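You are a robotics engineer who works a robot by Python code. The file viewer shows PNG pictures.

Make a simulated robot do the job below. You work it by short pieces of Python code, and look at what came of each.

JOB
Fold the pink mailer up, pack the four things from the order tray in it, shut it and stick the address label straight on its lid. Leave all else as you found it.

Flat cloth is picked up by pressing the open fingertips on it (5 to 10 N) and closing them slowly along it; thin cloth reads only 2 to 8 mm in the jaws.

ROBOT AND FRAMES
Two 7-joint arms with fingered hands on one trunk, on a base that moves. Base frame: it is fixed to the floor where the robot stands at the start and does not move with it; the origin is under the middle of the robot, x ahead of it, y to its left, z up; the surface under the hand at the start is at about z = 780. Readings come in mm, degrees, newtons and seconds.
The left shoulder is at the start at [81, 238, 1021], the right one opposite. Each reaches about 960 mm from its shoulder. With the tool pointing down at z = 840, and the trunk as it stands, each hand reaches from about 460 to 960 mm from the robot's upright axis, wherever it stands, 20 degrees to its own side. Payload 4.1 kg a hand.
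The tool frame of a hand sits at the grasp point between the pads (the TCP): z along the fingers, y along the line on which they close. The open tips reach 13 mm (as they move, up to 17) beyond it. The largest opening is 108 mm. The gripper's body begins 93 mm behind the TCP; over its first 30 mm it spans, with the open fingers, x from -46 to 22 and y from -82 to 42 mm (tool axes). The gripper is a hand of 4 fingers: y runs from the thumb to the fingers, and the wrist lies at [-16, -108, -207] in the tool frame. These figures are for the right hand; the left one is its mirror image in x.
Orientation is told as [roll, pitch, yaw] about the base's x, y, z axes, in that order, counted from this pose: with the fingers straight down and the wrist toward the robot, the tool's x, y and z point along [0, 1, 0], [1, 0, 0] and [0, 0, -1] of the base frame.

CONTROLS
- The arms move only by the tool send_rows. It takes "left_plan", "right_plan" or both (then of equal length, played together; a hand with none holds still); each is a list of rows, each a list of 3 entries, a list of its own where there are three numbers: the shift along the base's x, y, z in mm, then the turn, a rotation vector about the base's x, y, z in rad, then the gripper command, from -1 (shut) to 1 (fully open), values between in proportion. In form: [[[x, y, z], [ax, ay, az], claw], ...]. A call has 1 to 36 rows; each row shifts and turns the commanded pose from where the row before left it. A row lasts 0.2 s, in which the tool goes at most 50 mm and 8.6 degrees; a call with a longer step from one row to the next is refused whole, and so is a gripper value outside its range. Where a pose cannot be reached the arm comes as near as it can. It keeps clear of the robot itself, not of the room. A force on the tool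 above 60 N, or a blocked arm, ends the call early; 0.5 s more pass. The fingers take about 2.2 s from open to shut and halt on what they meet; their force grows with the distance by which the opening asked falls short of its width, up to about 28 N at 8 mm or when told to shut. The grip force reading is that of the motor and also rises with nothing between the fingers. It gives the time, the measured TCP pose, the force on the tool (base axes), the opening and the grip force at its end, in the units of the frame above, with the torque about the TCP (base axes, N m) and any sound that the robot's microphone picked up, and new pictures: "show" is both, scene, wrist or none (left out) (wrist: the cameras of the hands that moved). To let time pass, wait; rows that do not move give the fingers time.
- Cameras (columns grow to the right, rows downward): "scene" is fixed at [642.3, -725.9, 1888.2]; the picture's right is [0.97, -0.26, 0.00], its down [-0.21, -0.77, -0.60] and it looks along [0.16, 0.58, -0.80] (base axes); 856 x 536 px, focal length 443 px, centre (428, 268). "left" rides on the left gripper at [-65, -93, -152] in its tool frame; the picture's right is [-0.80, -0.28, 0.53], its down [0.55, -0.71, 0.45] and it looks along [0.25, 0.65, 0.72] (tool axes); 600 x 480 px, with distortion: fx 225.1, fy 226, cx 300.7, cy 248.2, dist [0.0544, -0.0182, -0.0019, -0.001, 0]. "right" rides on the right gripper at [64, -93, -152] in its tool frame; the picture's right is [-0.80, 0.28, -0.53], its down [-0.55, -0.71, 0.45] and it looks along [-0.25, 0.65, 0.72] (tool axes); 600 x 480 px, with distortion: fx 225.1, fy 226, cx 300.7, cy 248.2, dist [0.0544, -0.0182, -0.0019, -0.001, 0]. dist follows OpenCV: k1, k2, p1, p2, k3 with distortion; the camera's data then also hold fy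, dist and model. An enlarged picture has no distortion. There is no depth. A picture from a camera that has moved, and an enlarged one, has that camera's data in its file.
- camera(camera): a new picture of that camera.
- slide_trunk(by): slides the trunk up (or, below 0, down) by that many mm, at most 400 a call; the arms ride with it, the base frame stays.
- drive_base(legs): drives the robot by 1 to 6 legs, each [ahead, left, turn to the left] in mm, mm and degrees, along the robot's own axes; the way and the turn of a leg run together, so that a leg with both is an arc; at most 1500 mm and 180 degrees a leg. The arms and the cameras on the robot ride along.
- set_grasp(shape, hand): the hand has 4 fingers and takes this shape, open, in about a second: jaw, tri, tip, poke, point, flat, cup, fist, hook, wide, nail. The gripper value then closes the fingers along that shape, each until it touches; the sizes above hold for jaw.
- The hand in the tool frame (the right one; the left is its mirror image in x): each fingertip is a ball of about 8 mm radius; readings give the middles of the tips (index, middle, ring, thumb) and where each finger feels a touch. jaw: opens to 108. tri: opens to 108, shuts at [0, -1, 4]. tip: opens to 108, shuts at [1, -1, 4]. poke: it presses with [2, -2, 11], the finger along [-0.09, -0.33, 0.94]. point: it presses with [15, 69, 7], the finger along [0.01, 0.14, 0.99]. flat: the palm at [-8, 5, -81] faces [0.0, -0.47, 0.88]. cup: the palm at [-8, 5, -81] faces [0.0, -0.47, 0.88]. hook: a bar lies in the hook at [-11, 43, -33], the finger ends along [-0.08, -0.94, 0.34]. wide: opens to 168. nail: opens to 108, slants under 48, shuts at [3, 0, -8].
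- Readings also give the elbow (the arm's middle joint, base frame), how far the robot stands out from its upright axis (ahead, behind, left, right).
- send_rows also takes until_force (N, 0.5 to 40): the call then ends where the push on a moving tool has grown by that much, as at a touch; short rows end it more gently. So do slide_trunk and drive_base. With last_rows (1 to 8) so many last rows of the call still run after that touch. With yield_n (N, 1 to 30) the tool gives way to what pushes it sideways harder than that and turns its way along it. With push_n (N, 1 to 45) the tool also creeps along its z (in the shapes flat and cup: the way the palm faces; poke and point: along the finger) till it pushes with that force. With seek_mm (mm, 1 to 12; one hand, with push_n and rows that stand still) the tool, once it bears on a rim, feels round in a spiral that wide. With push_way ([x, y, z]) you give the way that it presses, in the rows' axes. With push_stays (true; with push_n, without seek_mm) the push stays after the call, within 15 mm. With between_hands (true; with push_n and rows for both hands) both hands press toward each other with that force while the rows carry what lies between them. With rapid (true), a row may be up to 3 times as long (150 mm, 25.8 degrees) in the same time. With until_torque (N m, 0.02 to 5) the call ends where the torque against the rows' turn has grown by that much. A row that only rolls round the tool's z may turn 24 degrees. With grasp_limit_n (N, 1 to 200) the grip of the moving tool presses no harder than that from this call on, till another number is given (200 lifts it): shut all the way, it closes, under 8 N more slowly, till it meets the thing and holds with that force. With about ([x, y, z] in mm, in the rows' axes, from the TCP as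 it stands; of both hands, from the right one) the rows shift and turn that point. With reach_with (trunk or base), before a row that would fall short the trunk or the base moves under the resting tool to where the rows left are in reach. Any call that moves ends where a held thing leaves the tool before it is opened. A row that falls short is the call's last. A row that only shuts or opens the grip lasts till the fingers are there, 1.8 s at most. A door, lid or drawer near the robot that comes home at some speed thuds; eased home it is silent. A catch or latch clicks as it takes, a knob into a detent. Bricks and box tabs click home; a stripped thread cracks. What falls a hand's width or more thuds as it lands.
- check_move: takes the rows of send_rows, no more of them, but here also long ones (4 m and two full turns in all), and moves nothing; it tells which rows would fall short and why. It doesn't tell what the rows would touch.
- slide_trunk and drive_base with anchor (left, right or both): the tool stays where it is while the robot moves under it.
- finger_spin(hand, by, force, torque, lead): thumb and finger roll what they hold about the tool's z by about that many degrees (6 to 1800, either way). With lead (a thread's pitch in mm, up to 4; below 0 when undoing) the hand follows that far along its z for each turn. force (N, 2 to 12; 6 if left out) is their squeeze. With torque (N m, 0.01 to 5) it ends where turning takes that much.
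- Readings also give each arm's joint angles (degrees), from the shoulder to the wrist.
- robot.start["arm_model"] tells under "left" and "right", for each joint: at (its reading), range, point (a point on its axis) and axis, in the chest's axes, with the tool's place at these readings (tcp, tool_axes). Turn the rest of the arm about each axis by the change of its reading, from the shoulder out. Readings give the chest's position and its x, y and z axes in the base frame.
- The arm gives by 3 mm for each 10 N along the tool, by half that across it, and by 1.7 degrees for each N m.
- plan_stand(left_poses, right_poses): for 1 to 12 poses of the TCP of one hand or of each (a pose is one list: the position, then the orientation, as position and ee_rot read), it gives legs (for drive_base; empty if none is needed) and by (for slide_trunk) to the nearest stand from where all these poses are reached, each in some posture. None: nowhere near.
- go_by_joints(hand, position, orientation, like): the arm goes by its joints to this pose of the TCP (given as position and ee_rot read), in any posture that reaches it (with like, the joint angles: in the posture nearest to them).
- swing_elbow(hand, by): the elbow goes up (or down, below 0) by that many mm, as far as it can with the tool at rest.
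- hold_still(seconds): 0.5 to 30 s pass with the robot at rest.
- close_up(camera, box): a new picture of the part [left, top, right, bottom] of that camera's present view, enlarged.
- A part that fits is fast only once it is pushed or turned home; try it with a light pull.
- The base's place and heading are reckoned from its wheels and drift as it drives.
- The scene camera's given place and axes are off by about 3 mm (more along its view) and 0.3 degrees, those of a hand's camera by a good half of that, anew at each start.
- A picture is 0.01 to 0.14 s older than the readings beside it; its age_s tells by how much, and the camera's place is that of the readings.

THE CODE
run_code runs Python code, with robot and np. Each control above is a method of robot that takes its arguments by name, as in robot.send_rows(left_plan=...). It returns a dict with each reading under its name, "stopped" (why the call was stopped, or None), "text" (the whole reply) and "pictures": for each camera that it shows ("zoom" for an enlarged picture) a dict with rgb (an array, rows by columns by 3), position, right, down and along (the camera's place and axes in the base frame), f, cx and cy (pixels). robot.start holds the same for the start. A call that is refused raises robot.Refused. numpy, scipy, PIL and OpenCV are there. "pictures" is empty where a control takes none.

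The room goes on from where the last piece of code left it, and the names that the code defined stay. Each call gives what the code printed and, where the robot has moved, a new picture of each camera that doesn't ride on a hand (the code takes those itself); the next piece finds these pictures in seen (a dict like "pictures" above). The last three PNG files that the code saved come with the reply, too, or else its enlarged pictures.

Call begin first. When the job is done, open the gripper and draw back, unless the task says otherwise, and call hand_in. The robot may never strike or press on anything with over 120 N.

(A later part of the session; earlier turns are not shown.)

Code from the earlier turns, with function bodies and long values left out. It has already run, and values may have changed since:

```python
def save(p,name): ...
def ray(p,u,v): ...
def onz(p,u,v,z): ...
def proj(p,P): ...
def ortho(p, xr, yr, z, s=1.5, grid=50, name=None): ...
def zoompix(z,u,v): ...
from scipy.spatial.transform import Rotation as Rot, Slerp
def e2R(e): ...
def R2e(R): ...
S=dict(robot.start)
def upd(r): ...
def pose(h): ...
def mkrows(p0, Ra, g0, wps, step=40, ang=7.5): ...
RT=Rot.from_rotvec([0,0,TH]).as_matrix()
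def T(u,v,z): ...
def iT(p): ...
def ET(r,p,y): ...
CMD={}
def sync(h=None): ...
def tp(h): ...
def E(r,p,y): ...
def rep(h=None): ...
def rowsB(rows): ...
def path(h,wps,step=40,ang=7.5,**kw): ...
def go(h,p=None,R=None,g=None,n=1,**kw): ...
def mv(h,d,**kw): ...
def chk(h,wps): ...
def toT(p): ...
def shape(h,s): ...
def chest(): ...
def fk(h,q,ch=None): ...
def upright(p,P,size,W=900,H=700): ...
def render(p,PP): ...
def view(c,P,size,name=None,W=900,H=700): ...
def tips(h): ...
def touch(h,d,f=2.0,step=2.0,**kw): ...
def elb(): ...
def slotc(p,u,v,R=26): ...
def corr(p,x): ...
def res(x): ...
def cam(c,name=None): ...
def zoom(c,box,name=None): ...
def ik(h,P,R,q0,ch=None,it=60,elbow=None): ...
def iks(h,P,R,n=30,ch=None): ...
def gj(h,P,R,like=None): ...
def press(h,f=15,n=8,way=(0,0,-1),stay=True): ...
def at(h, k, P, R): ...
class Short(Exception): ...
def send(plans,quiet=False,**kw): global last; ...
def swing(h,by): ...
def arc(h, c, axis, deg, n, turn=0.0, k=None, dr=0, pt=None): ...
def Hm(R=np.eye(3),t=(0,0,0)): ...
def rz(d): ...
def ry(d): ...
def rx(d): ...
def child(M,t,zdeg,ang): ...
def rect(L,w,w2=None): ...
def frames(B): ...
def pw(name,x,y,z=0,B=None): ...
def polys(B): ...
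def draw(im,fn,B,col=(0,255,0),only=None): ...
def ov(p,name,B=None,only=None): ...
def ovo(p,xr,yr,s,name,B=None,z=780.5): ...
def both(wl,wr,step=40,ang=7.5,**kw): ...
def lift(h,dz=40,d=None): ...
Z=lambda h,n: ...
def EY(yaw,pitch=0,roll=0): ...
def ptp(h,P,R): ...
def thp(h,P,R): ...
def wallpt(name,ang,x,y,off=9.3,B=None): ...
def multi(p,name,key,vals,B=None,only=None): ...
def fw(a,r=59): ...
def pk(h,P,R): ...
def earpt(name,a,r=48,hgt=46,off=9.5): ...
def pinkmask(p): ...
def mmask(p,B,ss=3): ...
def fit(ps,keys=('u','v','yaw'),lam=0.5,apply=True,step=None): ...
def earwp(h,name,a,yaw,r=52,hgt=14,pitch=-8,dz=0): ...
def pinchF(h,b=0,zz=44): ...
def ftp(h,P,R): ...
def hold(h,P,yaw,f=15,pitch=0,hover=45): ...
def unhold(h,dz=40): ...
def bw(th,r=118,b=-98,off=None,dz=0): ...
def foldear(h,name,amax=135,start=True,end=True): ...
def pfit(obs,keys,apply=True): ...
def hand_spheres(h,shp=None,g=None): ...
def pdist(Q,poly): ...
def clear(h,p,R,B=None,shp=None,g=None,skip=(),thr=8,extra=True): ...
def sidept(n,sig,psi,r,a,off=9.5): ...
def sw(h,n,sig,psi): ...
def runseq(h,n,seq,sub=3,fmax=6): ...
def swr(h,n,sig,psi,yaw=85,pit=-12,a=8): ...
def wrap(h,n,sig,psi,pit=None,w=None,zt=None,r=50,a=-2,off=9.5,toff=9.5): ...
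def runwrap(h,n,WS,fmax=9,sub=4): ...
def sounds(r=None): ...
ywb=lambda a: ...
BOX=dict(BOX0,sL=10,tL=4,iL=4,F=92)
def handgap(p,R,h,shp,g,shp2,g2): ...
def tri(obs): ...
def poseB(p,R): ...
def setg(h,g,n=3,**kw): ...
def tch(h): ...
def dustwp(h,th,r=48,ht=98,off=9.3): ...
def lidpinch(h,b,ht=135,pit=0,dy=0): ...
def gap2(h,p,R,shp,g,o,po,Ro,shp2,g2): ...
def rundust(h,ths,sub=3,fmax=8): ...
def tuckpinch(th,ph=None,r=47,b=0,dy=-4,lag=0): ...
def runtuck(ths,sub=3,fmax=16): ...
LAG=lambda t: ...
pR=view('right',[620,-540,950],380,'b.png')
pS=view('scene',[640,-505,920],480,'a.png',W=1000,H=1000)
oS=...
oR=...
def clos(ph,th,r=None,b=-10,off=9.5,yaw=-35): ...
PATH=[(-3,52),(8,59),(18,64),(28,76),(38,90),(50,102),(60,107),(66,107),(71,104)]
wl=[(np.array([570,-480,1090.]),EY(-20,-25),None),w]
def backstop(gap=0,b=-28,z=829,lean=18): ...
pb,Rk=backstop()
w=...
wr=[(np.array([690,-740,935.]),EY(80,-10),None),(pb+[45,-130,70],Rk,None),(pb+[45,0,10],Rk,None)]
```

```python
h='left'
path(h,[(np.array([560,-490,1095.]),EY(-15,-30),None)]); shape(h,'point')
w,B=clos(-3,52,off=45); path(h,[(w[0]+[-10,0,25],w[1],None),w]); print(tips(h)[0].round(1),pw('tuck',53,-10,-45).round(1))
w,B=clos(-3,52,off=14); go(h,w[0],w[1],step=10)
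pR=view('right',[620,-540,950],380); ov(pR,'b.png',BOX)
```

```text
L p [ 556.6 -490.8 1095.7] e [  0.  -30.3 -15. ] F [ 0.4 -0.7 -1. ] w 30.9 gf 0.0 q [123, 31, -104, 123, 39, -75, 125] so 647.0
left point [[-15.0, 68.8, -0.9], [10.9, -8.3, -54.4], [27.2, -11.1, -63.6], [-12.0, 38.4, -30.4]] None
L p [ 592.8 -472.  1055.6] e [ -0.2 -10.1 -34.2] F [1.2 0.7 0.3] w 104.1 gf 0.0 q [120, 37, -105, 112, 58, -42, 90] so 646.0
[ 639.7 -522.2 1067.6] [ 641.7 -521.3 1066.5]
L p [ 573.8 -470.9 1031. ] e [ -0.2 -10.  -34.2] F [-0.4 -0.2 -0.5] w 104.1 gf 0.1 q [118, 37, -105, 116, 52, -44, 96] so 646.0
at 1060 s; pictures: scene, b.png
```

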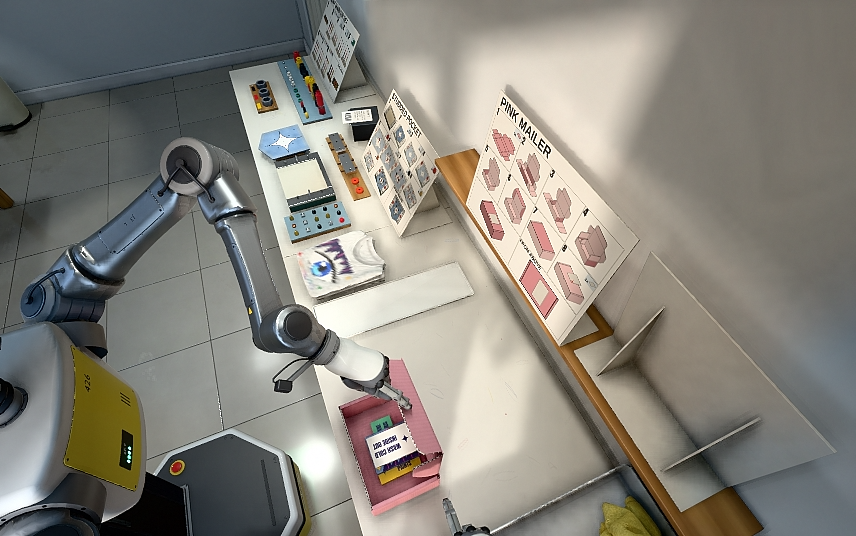

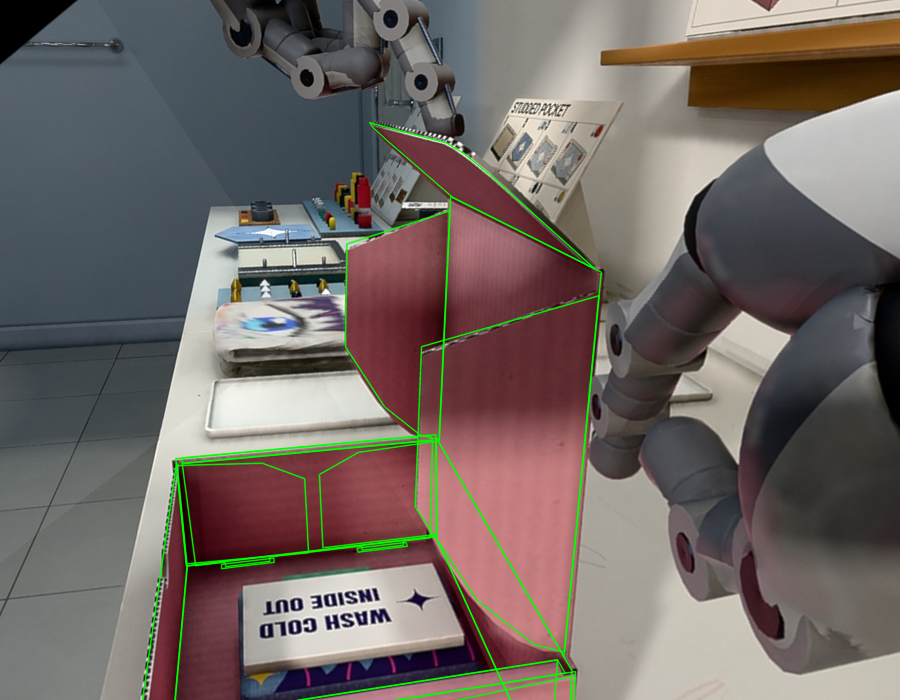

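```python
def runclos(P_,sub=4,fmax=10,**kw):
    for q0,q1 in zip(P_[:-1],P_[1:]):
        path('left',[clos(*q,**kw)[0] for q in np.linspace(q0,q1,sub+1)[1:]],quiet=True)
        F=RT.T@np.array(S['left_contact_force']); print(q1,F.round(1),(RT.T@np.array(S['right_contact_force'])).round(1),np.round(S['left_joint angles']).astype(int).tolist(),tch('left'))
        BOX.update(lid=q1[0],tuck=q1[1])
        if np.linalg.norm(F)>fmax: print('FORCE'); return False
    return True
w,B=clos(-3,52); go(h,w[0],w[1],n=2,quiet=True)
runclos(PATH[:4])
pR=view('right',[590,-540,930],380); ov(pR,'b.png',BOX)
pS=view('scene',[580,-505,900],400,W=1000,H=1000); ov(pS,'a.png',BOX)
```

```text
(8, 59) [0.6 0.3 0.2] [ 0.5 -0.3  0.5] [113, 37, -104, 124, 37, -53, 108] ['left_touch: [[-16.7, 64.1, 4.4], -, -, -]']
(18, 64) [ 0.9 -0.4  0.9] [ 0.3 -0.6  0.6] [109, 36, -104, 129, 26, -62, 113] ['left_touch: [[-15.8, 64.7, 5.3], -, -, -]']
(28, 76) [0.4 0.9 2.6] [-0.6  0.1  0.2] [102, 32, -107, 132, 11, -72, 119] ['left_touch: [[-13.9, 66.1, 5.4], -, -, -]']
at 1065 s; pictures: scene, b.png, a.png
```

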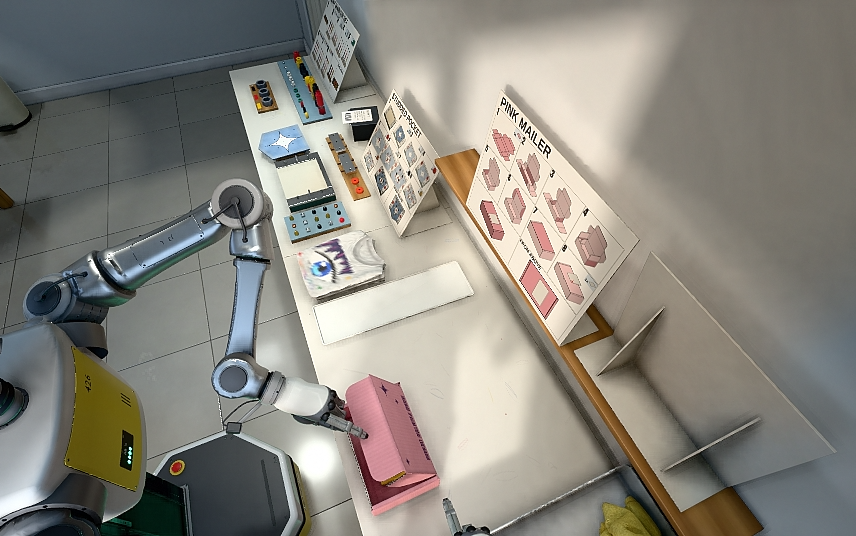

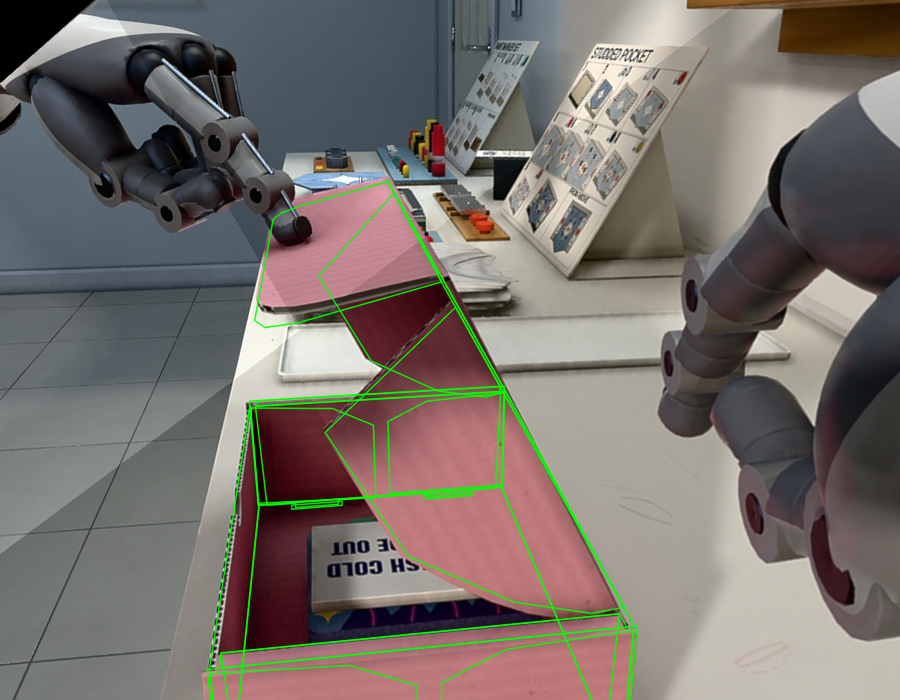

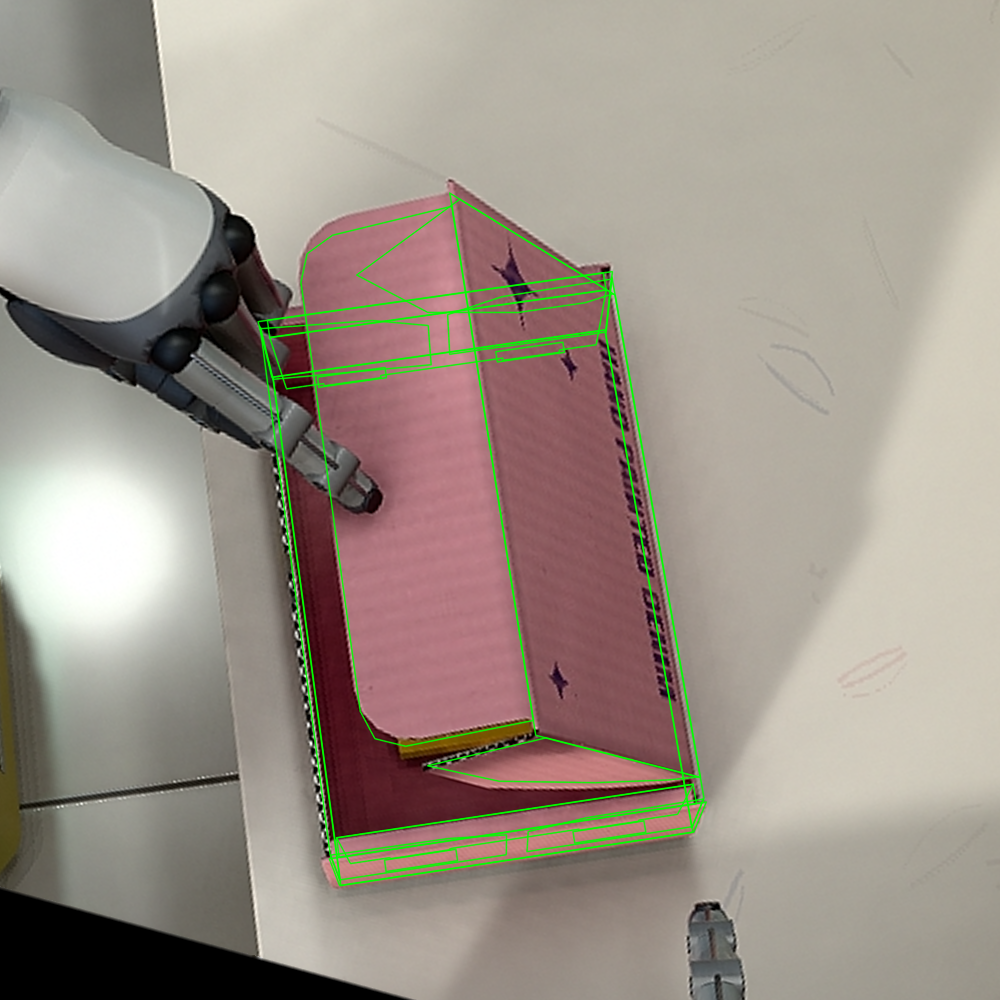

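```python
shape('right','jaw')
pb,Rk=backstop(lean=14)
wr=[(np.array([670,-700,925.]),EY(80,-10),None),(pb+[28,-70,60],Rk,None),(pb+[22,0,20],Rk,None),(pb+[10,0,0],Rk,None)]
from scipy.spatial.transform import Slerp
def sweep(h,wps,shp,g,B=None,thr=8,n=5):
    p,R=CMD[h]
    for i,w in enumerate(wps):
        for t in np.linspace(0,1,n+1)[1:]:
            Ri=Rot.from_rotvec(Rot.from_matrix(w[1]@R.T).as_rotvec()*t).as_matrix()@R
            c=clear(h,p*(1-t)+w[0]*t,Ri,B,shp,g,thr=thr)
            if c: print(i,round(t,1),c)
        p,R=w[0],w[1]
sweep('right',wr,'jaw',1)
r=chk('right',wr+[(pb,Rk,None)])
if 'every' in r['text']:
    path('right',wr,step=25); print(tips('right').round(1)); elb()
    pS=view('scene',[600,-505,860],400,W=1000,H=1000); ov(pS,'a.png',BOX); cam('right','b.png')
```

```text
right jaw [[8.9, 61.9, 2.7], [-10.8, 58.4, 4.8], [-27.9, 50.0, 1.7], [-7.7, -56.7, 2.7]] None
3 1.0 ['B-thumbtip 7']
every row is in reach
right 
R p [ 667.4 -537.4  834.6] e [13.9  1.5 84.1] F [-0.2 -0.9 -0.7] w 102.6 gf 0.1 q [75, 48, -74, 68, 126, -72, -54] so 494.0
[[ 664.  -474.9  831.1]
 [ 682.4 -477.6  827.4]
 [ 700.4 -478.8  826.4]
 [ 667.4 -598.9  832.3]]
elbows [ 441.  -63. 1236.] [ 401. -756. 1114.] [798.0, 289.0, 356.0, 494.0]
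at 1069 s; pictures: scene, a.png, b.png
```

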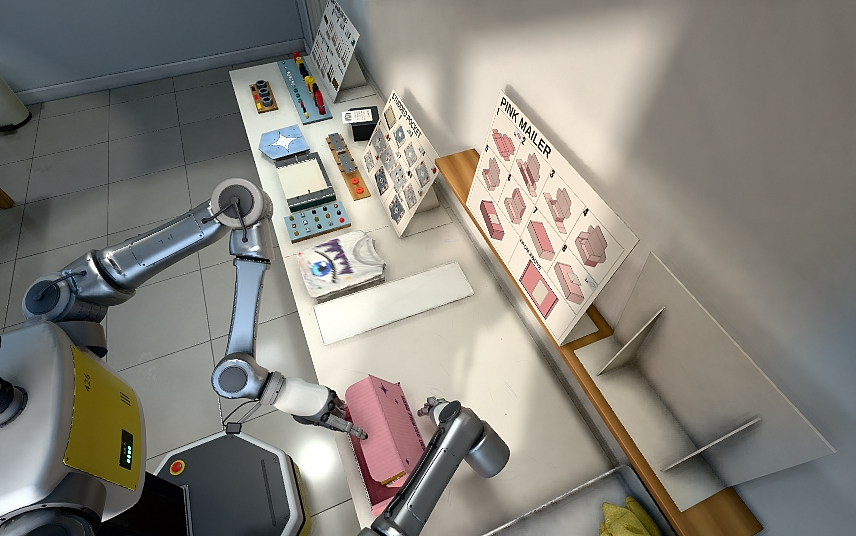

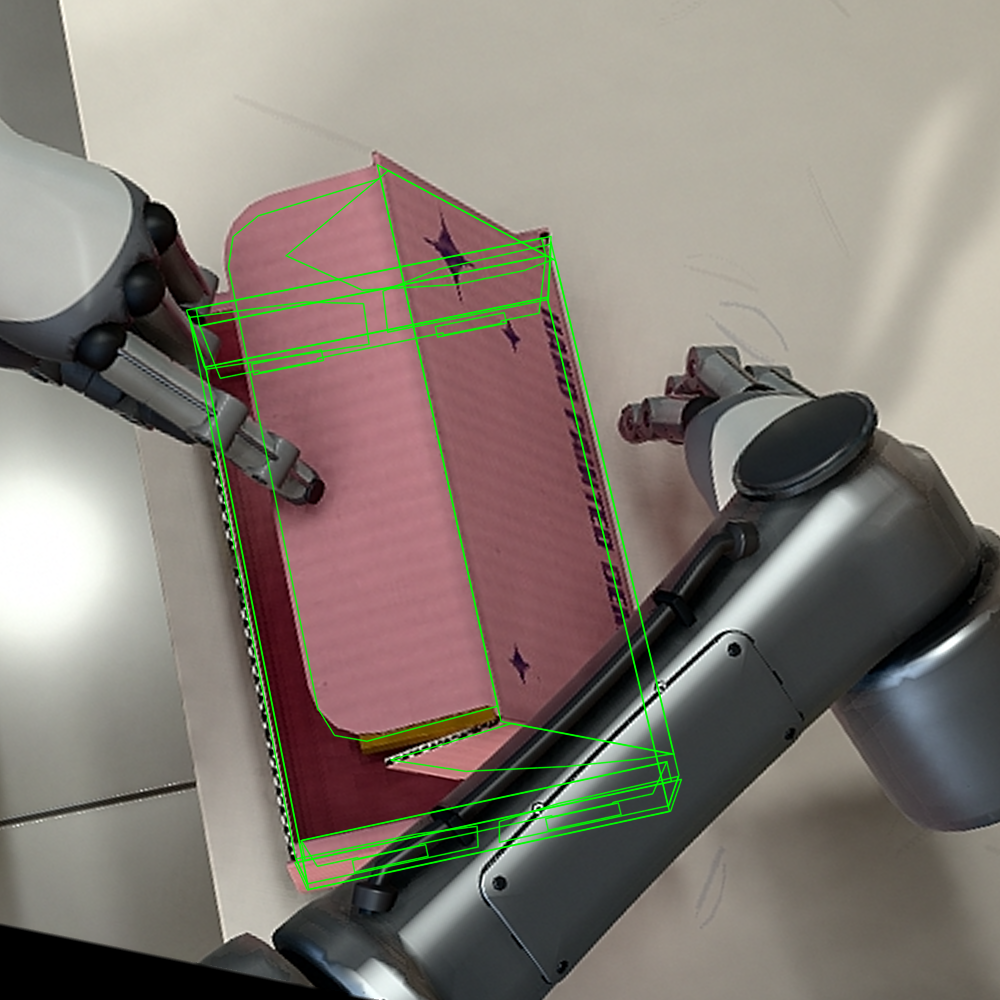

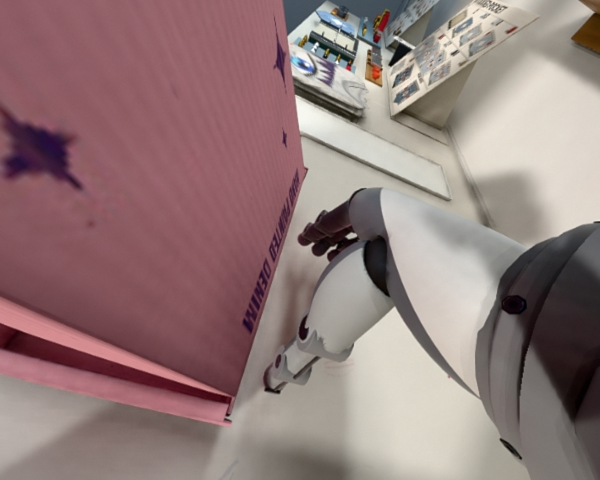

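```python
for i in range(7):
    mv('right',[-2,0,0],quiet=True); t=tch('right'); print(tp('right')[0].round(1),t)
    if t: break
print(tips('right').round(1))
runclos([(28,76),(38,90),(50,102)])
pS=view('scene',[580,-505,880],400,W=1000,H=1000); ov(pS,'a.png',BOX)
pL=view('left',[510,-530,880],260); ov(pL,'b.png',BOX)
```

```text
[ 664.5 -540.3  832.8] []
[ 662.  -538.4  832.8] []
[ 660.7 -537.3  833.1] []
[ 657.1 -538.6  832.5] []
[ 657.1 -539.9  833.2] []
[ 653.3 -540.   833.7] ['right_touch: [[15.1, 60.5, 5.5], -, -, -]']
[[ 650.  -477.5  831.3]
 [ 668.3 -480.2  826.6]
 [ 686.3 -481.4  825.6]
 [ 653.3 -601.5  831.2]]
(38, 90) [-1.4  0.4  2.6] [ 1.3  0.5 -0.4] [95, 27, -112, 130, -4, -80, 123] ['left_touch: [[-12.7, 70.8, 5.8], -, -, -]']
(50, 102) [-2.6  0.5  3.6] [ 1.5 -0.9  0.6] [88, 23, -118, 126, -17, -86, 126] ['left_touch: [[-12.0, 73.8, 6.9], -, -, -]']
at 1075 s; pictures: scene, a.png, b.png
```

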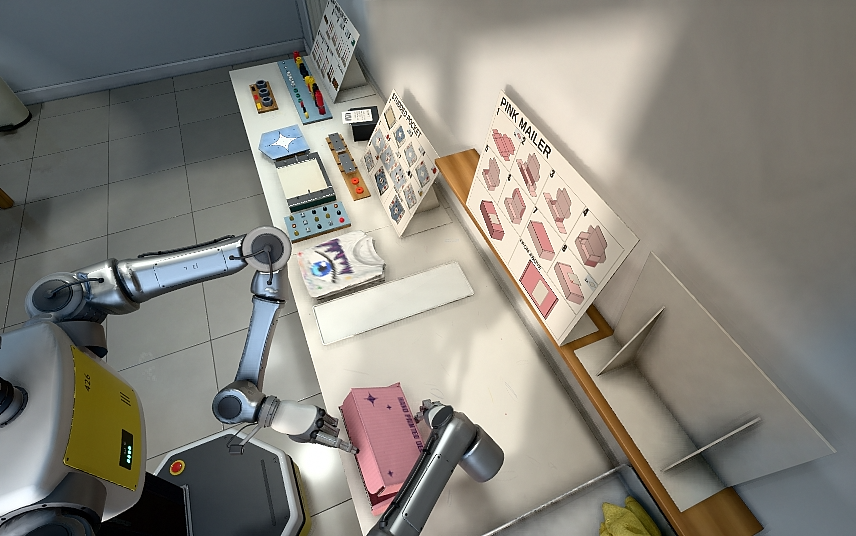

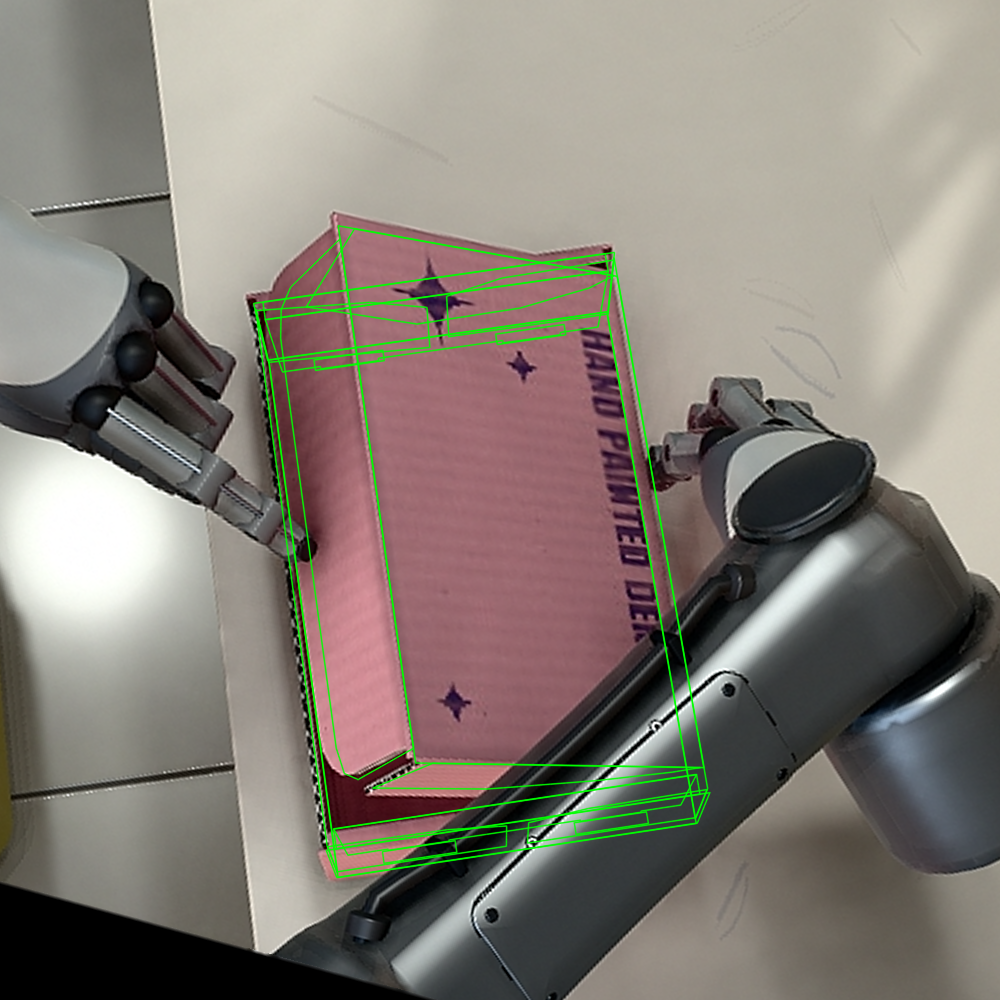

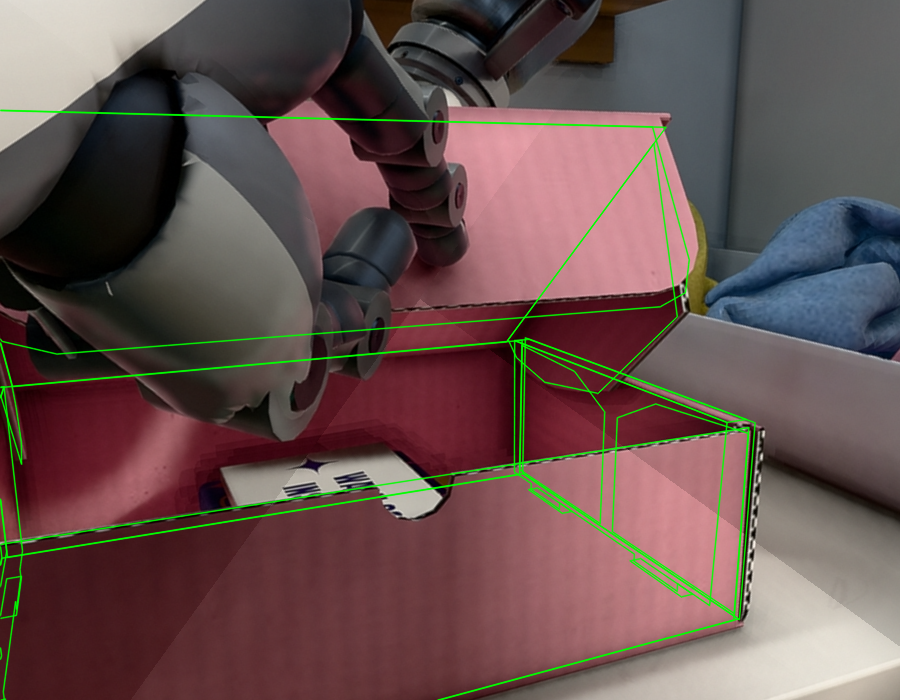

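```python
runclos([(50,102),(56,108),(62,110)])
pS=view('scene',[540,-505,860],320,'a.png',W=1000,H=1000)
pL=view('left',[500,-550,860],200,'b.png')
print(tips('left')[0].round(1),tch('right'))
```

```text
(56, 108) [-3.4  0.6  2. ] [ 2.3 -0.5  0.2] [85, 20, -121, 121, -22, -88, 127] ['left_touch: [[-11.1, 75.3, 6.4], -, -, -]']
(62, 110) [-0.5  0.3  0. ] [ 0.4  0.4 -0.4] [82, 19, -122, 118, -26, -89, 128] []
[ 497.5 -521.9  879.8] []
at 1078 s; pictures: scene, a.png, b.png
```

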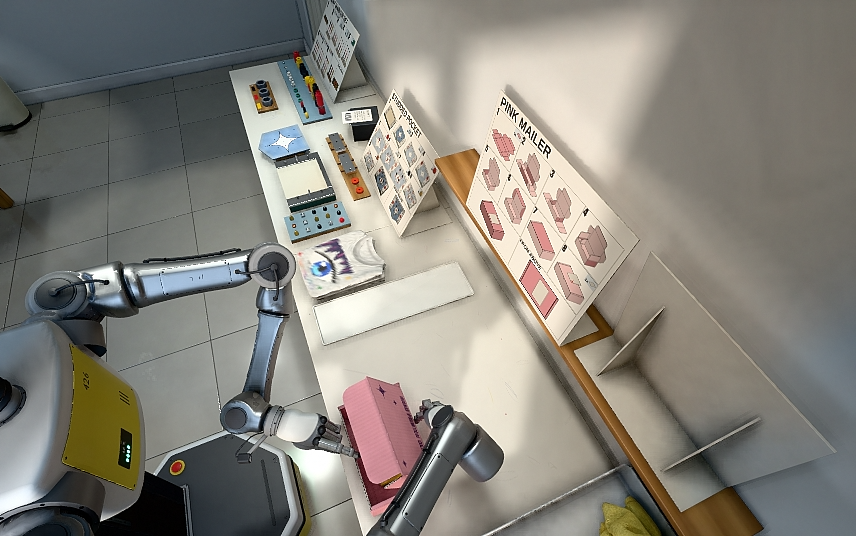

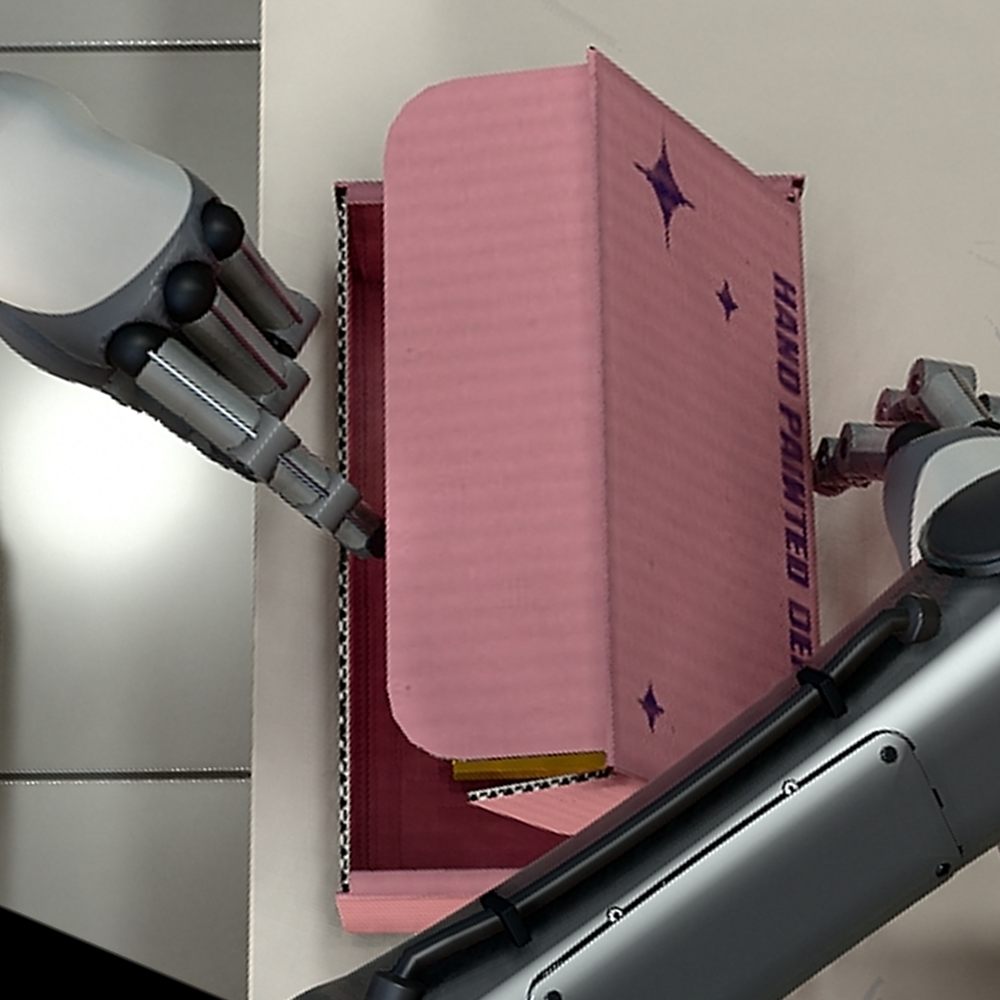

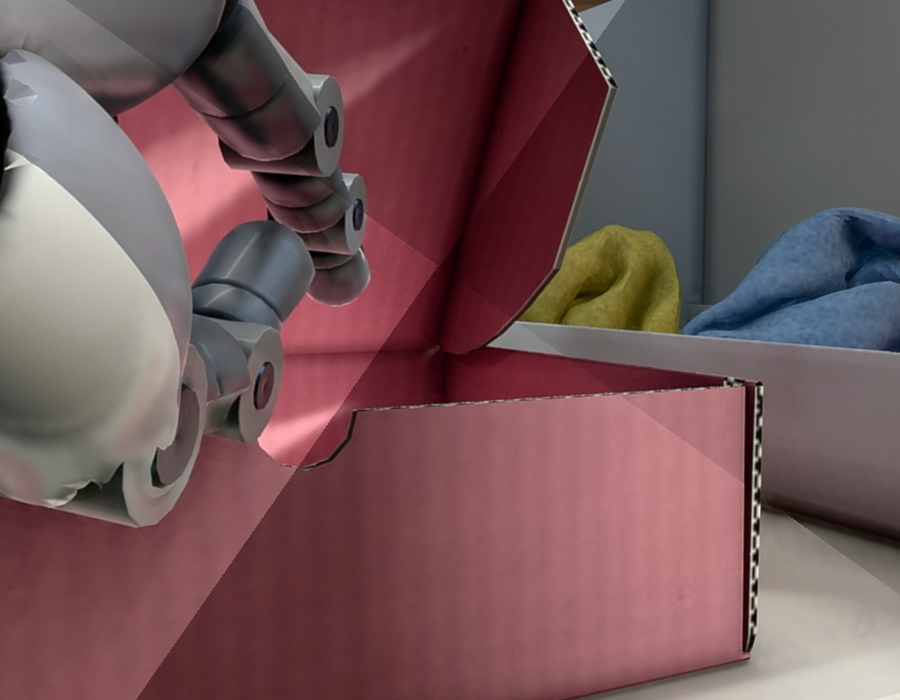

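```python
mv('left',[-50,25,10],step=20); mv('left',[-10,10,130],step=30)
pS=view('scene',[570,-505,880],360,'a.png',W=1000,H=1000)
pL=view('left',[540,-530,900],330,'b.png')
```

```text
L p [ 416.1 -458.3  842.4] e [ -0.4 -44.1 -34. ] F [ 0.8 -0.2  0.2] w 103.5 gf 0.0 q [79, 20, -122, 127, -29, -97, 122] so 510.0
L p [ 403.6 -450.8  970.5] e [ -0.2 -44.3 -34.2] F [-0.8  0.4 -0.5] w 103.5 gf 0.1 q [89, 25, -111, 144, -16, -102, 116] so 510.0
at 1081 s; pictures: scene, a.png, b.png
```

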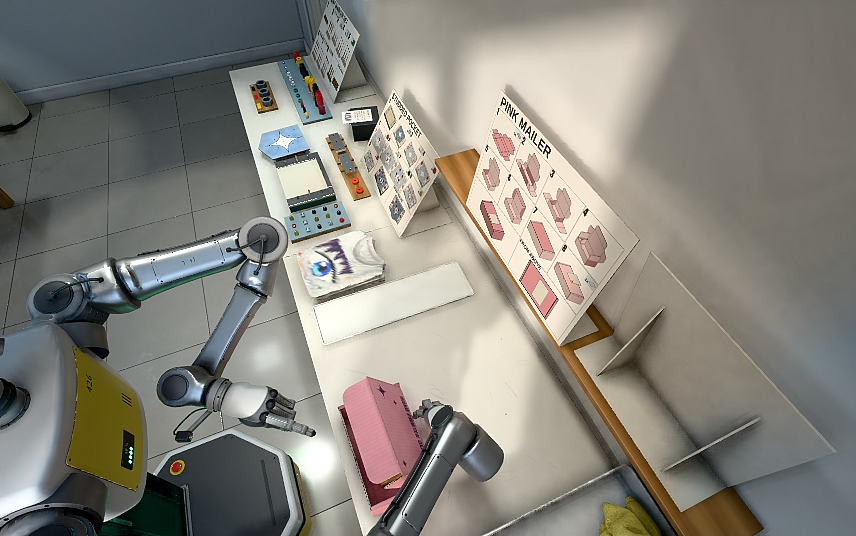

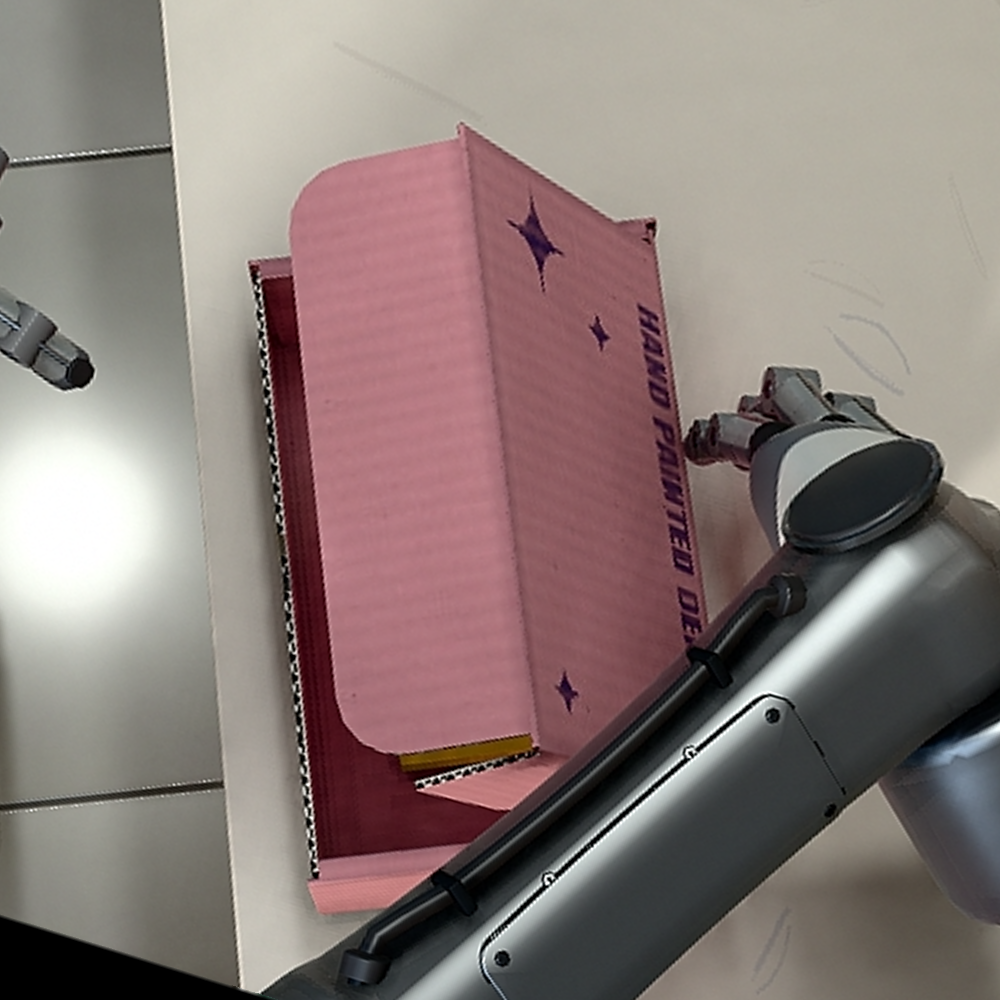

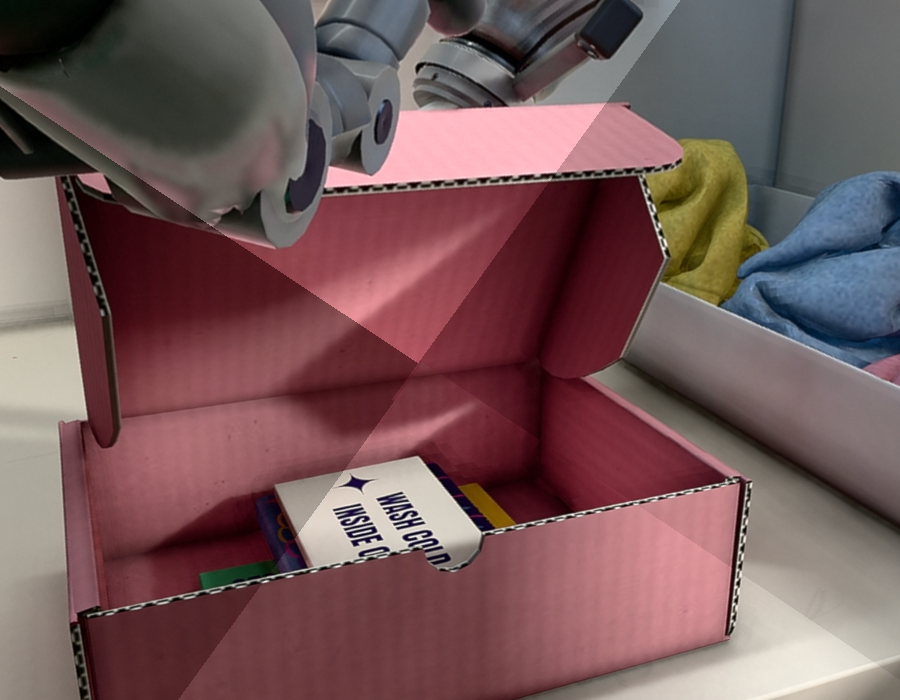

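```python
BOX.update(lid=25,tuck=66)
oS=[(pS,'sL',70,77,250,263),(pS,'sL',70,-77,654,221),(pS,'sR',70,-77,310,884),(pS,'lid',148,106.5,461,127),(pS,'lid',148,-106.5,539,749),(pS,'dR',59,122,416,785),(pS,'tuck',63,-85,338,712),(pS,'tuck',63,85,291,212)]
oL=[(pL,'sL',70,77,74,624),(pL,'sR',70,-77,748,482),(pL,'sR',0,-77,732,633),(pL,'sL',70,-77,62,423),(pL,'lid',148,-106.5,629,105),(pL,'dR',59,122,667,260),(pL,'dL',59,-122,106,316),(pL,'tuck',63,-85,655,169)]
K=['u','v','yaw','lid','tuck']
pfit(oS,K,apply=False); pfit(oL,K,apply=False); pfit(oS+oL,K)
ov(pL,'b.png',BOX)
def wrapL(ph,th,r=None,x=88,b=12,yaw=-20,offt=None,offi=9.8,pit=None,w=None):
    Psi=ph+th; B=dict(BOX,lid=ph,tuck=th)
    if r is None: r=np.interp(Psi,[90,138,172],[48,43,37])
    if offt is None: offt=np.interp(Psi,[90,138,160],[10.5,9,7.5])
    Pt=pw('tuck',r,b,-offt,B); Pi=pw('lid',x,0,-offi,B); fw=rz(BOX['yaw'])@np.array([1,0,0.])
    dx=(Pi-Pt)@fw/np.cos(np.radians(yaw)); dz=Pi[2]-Pt[2]
    if pit is None: pit=-np.degrees(np.arctan2(dz,dx))
    if w is None: w=np.hypot(dx,dz)/2
    R=EY(yaw+BOX['yaw'],pit); g=(w-8)/54*2-1
    return (Pt-R@np.array([5,-w,3.]),R,float(g)),B
WP=[dict(ph=25,th=66,pit=3,w=47),dict(ph=35,th=71,pit=3,w=47),dict(ph=43,th=80,pit=3,w=48),dict(ph=49,th=90),dict(ph=55,th=99),dict(ph=61,th=104),dict(ph=66,th=105),dict(ph=71,th=103)]
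pr,Rr=CMD['right']
for q in WP:
    w,B=wrapL(**q); print(q['ph'],q['th'],w[0].round(),R2e(w[1]).round(),round(w[2],2),clear('left',w[0],w[1],B,'tip',w[2]),gap2('left',w[0],w[1],'tip',w[2],'right',pr,Rr,'jaw',1))
w,B=wrapL(**WP[0])
wl=[(np.array([470,-470,1020.]),EY(-25,-15),w[2]),(w[0]+[0,0,30],w[1],w[2])]
chk('left',wl+[wrapL(**q)[0] for q in WP])
```

```text
{'u': 564.5, 'v': -511.3, 'yaw': 0.4, 'lid': 28.8, 'tuck': 66.2} res mm [ 0.2  2.  -0.4  1.6 -0.2 -2.3  1.3  1.6  0.1 -0.4  1.2 -2.4 -0.6 -1.4 -1.5  1.6]
{'u': 565.8, 'v': -511.6, 'yaw': 0.5, 'lid': 28.5, 'tuck': 74.6} res mm [ 2.4 -0.1 -0.6  0.2 -1.4  3.4  1.7  0.5 -1.9  2.  -2.8 -1.3 -0.5 -0.3  3.1  0.6]
{'u': 564.6, 'v': -510.9, 'yaw': 0.4, 'lid': 28.8, 'tuck': 72.3} res mm [ 0.3  1.7 -0.3  1.3 -0.1 -2.6  1.3  1.3  0.2 -0.7  1.2 -2.7  0.8 -0.3 -0.   3.8  1.5  0.8 -0.4  1.  -1.2  4.4  1.   1.  -1.5  2.6 -2.5 -0.3 -1.2
  0.8  3.9 -0.7]
25 66 [ 573. -520.  994.] [ -0.   3. -20.] 0.44 ['tuck-thumbtip 1'] (46, 'idxtip', 'palm')
35 71 [ 552. -520.  969.] [ -0.   3. -20.] 0.44 ['tuck-thumbtip 1'] (55, 'idx', 'palm')
43 80 [ 541. -520.  942.] [ -0.   3. -20.] 0.48 ['tuck-thumbtip 0'] (59, 'idx', 'palm')
49 90 [ 536. -520.  921.] [  0.   3. -20.] 0.41 ['lid-idxtip -2', 'tuck-thumbtip -0'] (62, 'idx', 'palm')
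55 99 [ 533. -518.  908.] [  0.  -4. -20.] 0.27 ['lid-idxtip -2', 'tuck-thumbtip -1'] (71, 'idx', 'palm')
61 104 [ 530. -517.  897.] [  0. -10. -20.] 0.19 ['lid-idxtip -1', 'tuck-thumbtip -1'] (79, 'idx', 'palm')
66 105 [ 526. -517.  888.] [  0. -15. -20.] 0.17 ['lid-idxtip -1', 'tuck-thumbtip -1'] (84, 'idx', 'palm')
71 103 [ 523. -517.  878.] [ -0. -19. -20.] 0.19 ['F-thumbtip 3', 'lid-idxtip -1', 'tuck-thumbtip -1'] (90, 'idx', 'palm')
every row is in reach
left
at 1081 s; pictures: scene, b.png
```

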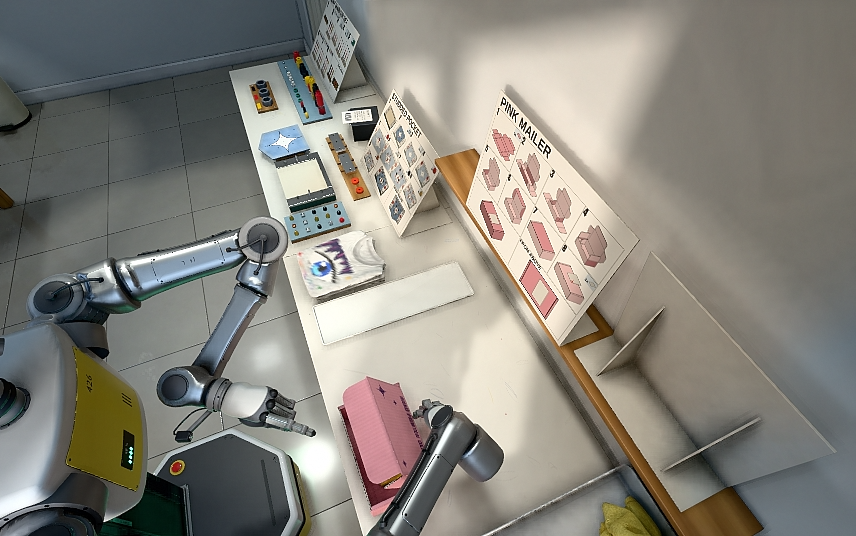

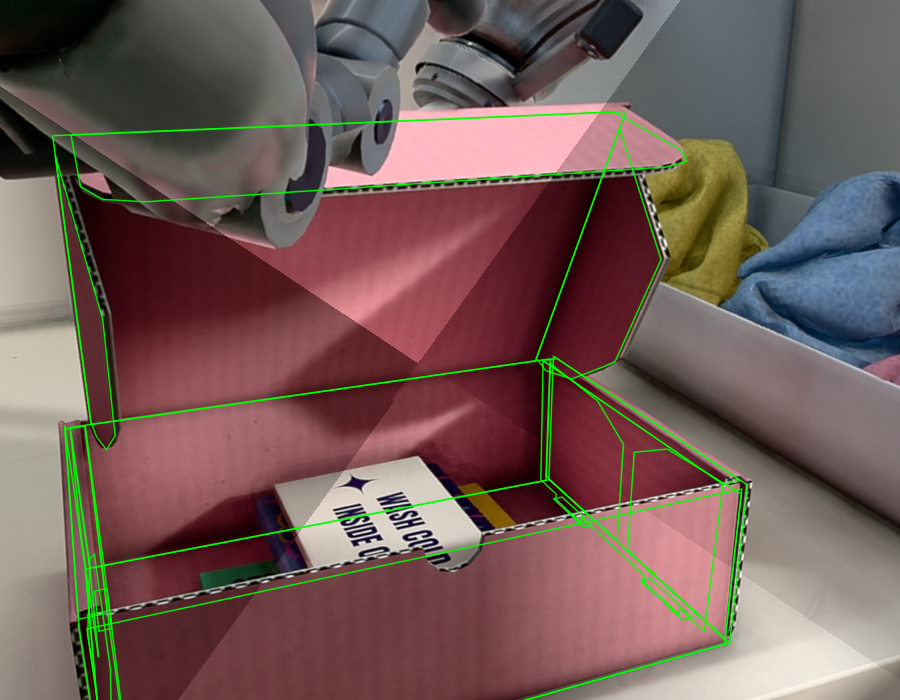

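```python
h='left'; shape(h,'tip')
WP=[dict(ph=28.8,th=71,pit=3,w=47),dict(ph=37,th=76,pit=3,w=47),dict(ph=44,th=83,pit=3,w=48),dict(ph=49,th=91),dict(ph=55,th=99),dict(ph=61,th=104),dict(ph=66,th=105),dict(ph=71,th=103)]
w,B=wrapL(**WP[0])
wl=[(np.array([470,-470,1030.]),EY(-25,-15),w[2]),(w[0]+[0,0,35],w[1],w[2]),(w[0]+[0,0,5],w[1],w[2],3)]
sweep(h,wl,'tip',w[2]); path(h,wl,step=30); print(S['left_fingertips'])
def runW(WP,sub=4,fmax=12):
    for q in WP:
        w_,B=wrapL(**q); path('left',[(w_[0],w_[1],w_[2],sub),(None,None,None,1)],quiet=True,grasp_limit_n=25)
        F=RT.T@np.array(S['left_contact_force']); print(q['ph'],q['th'],F.round(1),(RT.T@np.array(S['right_contact_force'])).round(1),S['left_gripper_width'],S['left_grip_force'],tch('left'))
        BOX.update(B)
        if np.linalg.norm(F)>fmax: print('FORCE'); return False
    return True
runW(WP[:5])
pS=view('scene',[570,-505,880],360,W=1000,H=1000); ov(pS,'a.png',BOX)
pL=view('left',[505,-540,870],220); ov(pL,'b.png',BOX)
```

```text
left tip [[0.4, 61.0, 3.2], [10.0, -4.9, -51.8], [27.3, -8.4, -61.1], [7.3, -56.3, 3.4]] None
2 1.0 ['tuck-thumbtip 7']
L p [ 561.4 -518.9  986.7] e [ -0.1   3.1 -19.4] F [ 0.3 -0.6  0.6] w 79.2 gf 0.2 q [102, 22, -83, 103, 66, -75, 88] so 511.0
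[[-0.2, 46.2, 4.8], [9.3, -4.2, -51.4], [27.3, -7.0, -60.4], [4.6, -46.3, 3.2]]
28.8 71 [-0.3 -0.6  0.3] [ 0.6 -0.1 -0.1] 79.2 0.0 []
37 76 [-0.5 -0.1  1.5] [-0.1  0.8  0.7] 79.9 0.0 ['left_touch: [-, -, -, [5.6, -43.3, 9.8]]']
44 83 [-0.3  1.3  0.6] [-0.5 -0.1 -0.3] 81.3 0.0 ['left_touch: [-, -, -, [7.8, -43.7, 8.4]]']
49 91 [-0.1  0.2  2.7] [ 0.5 -0.6 -0.7] 77.7 4.8 ['left_touch: [[-0.7, 42.0, 8.8], -, -, [6.9, -40.3, 7.3]]']
55 99 [-0.7  0.1  3.1] [-0.2  0.1 -0.5] 69.3 4.8 ['left_touch: [[-0.8, 38.0, 9.8], -, -, [6.0, -35.6, 5.9]]']
at 1092 s; pictures: scene, a.png, b.png
```

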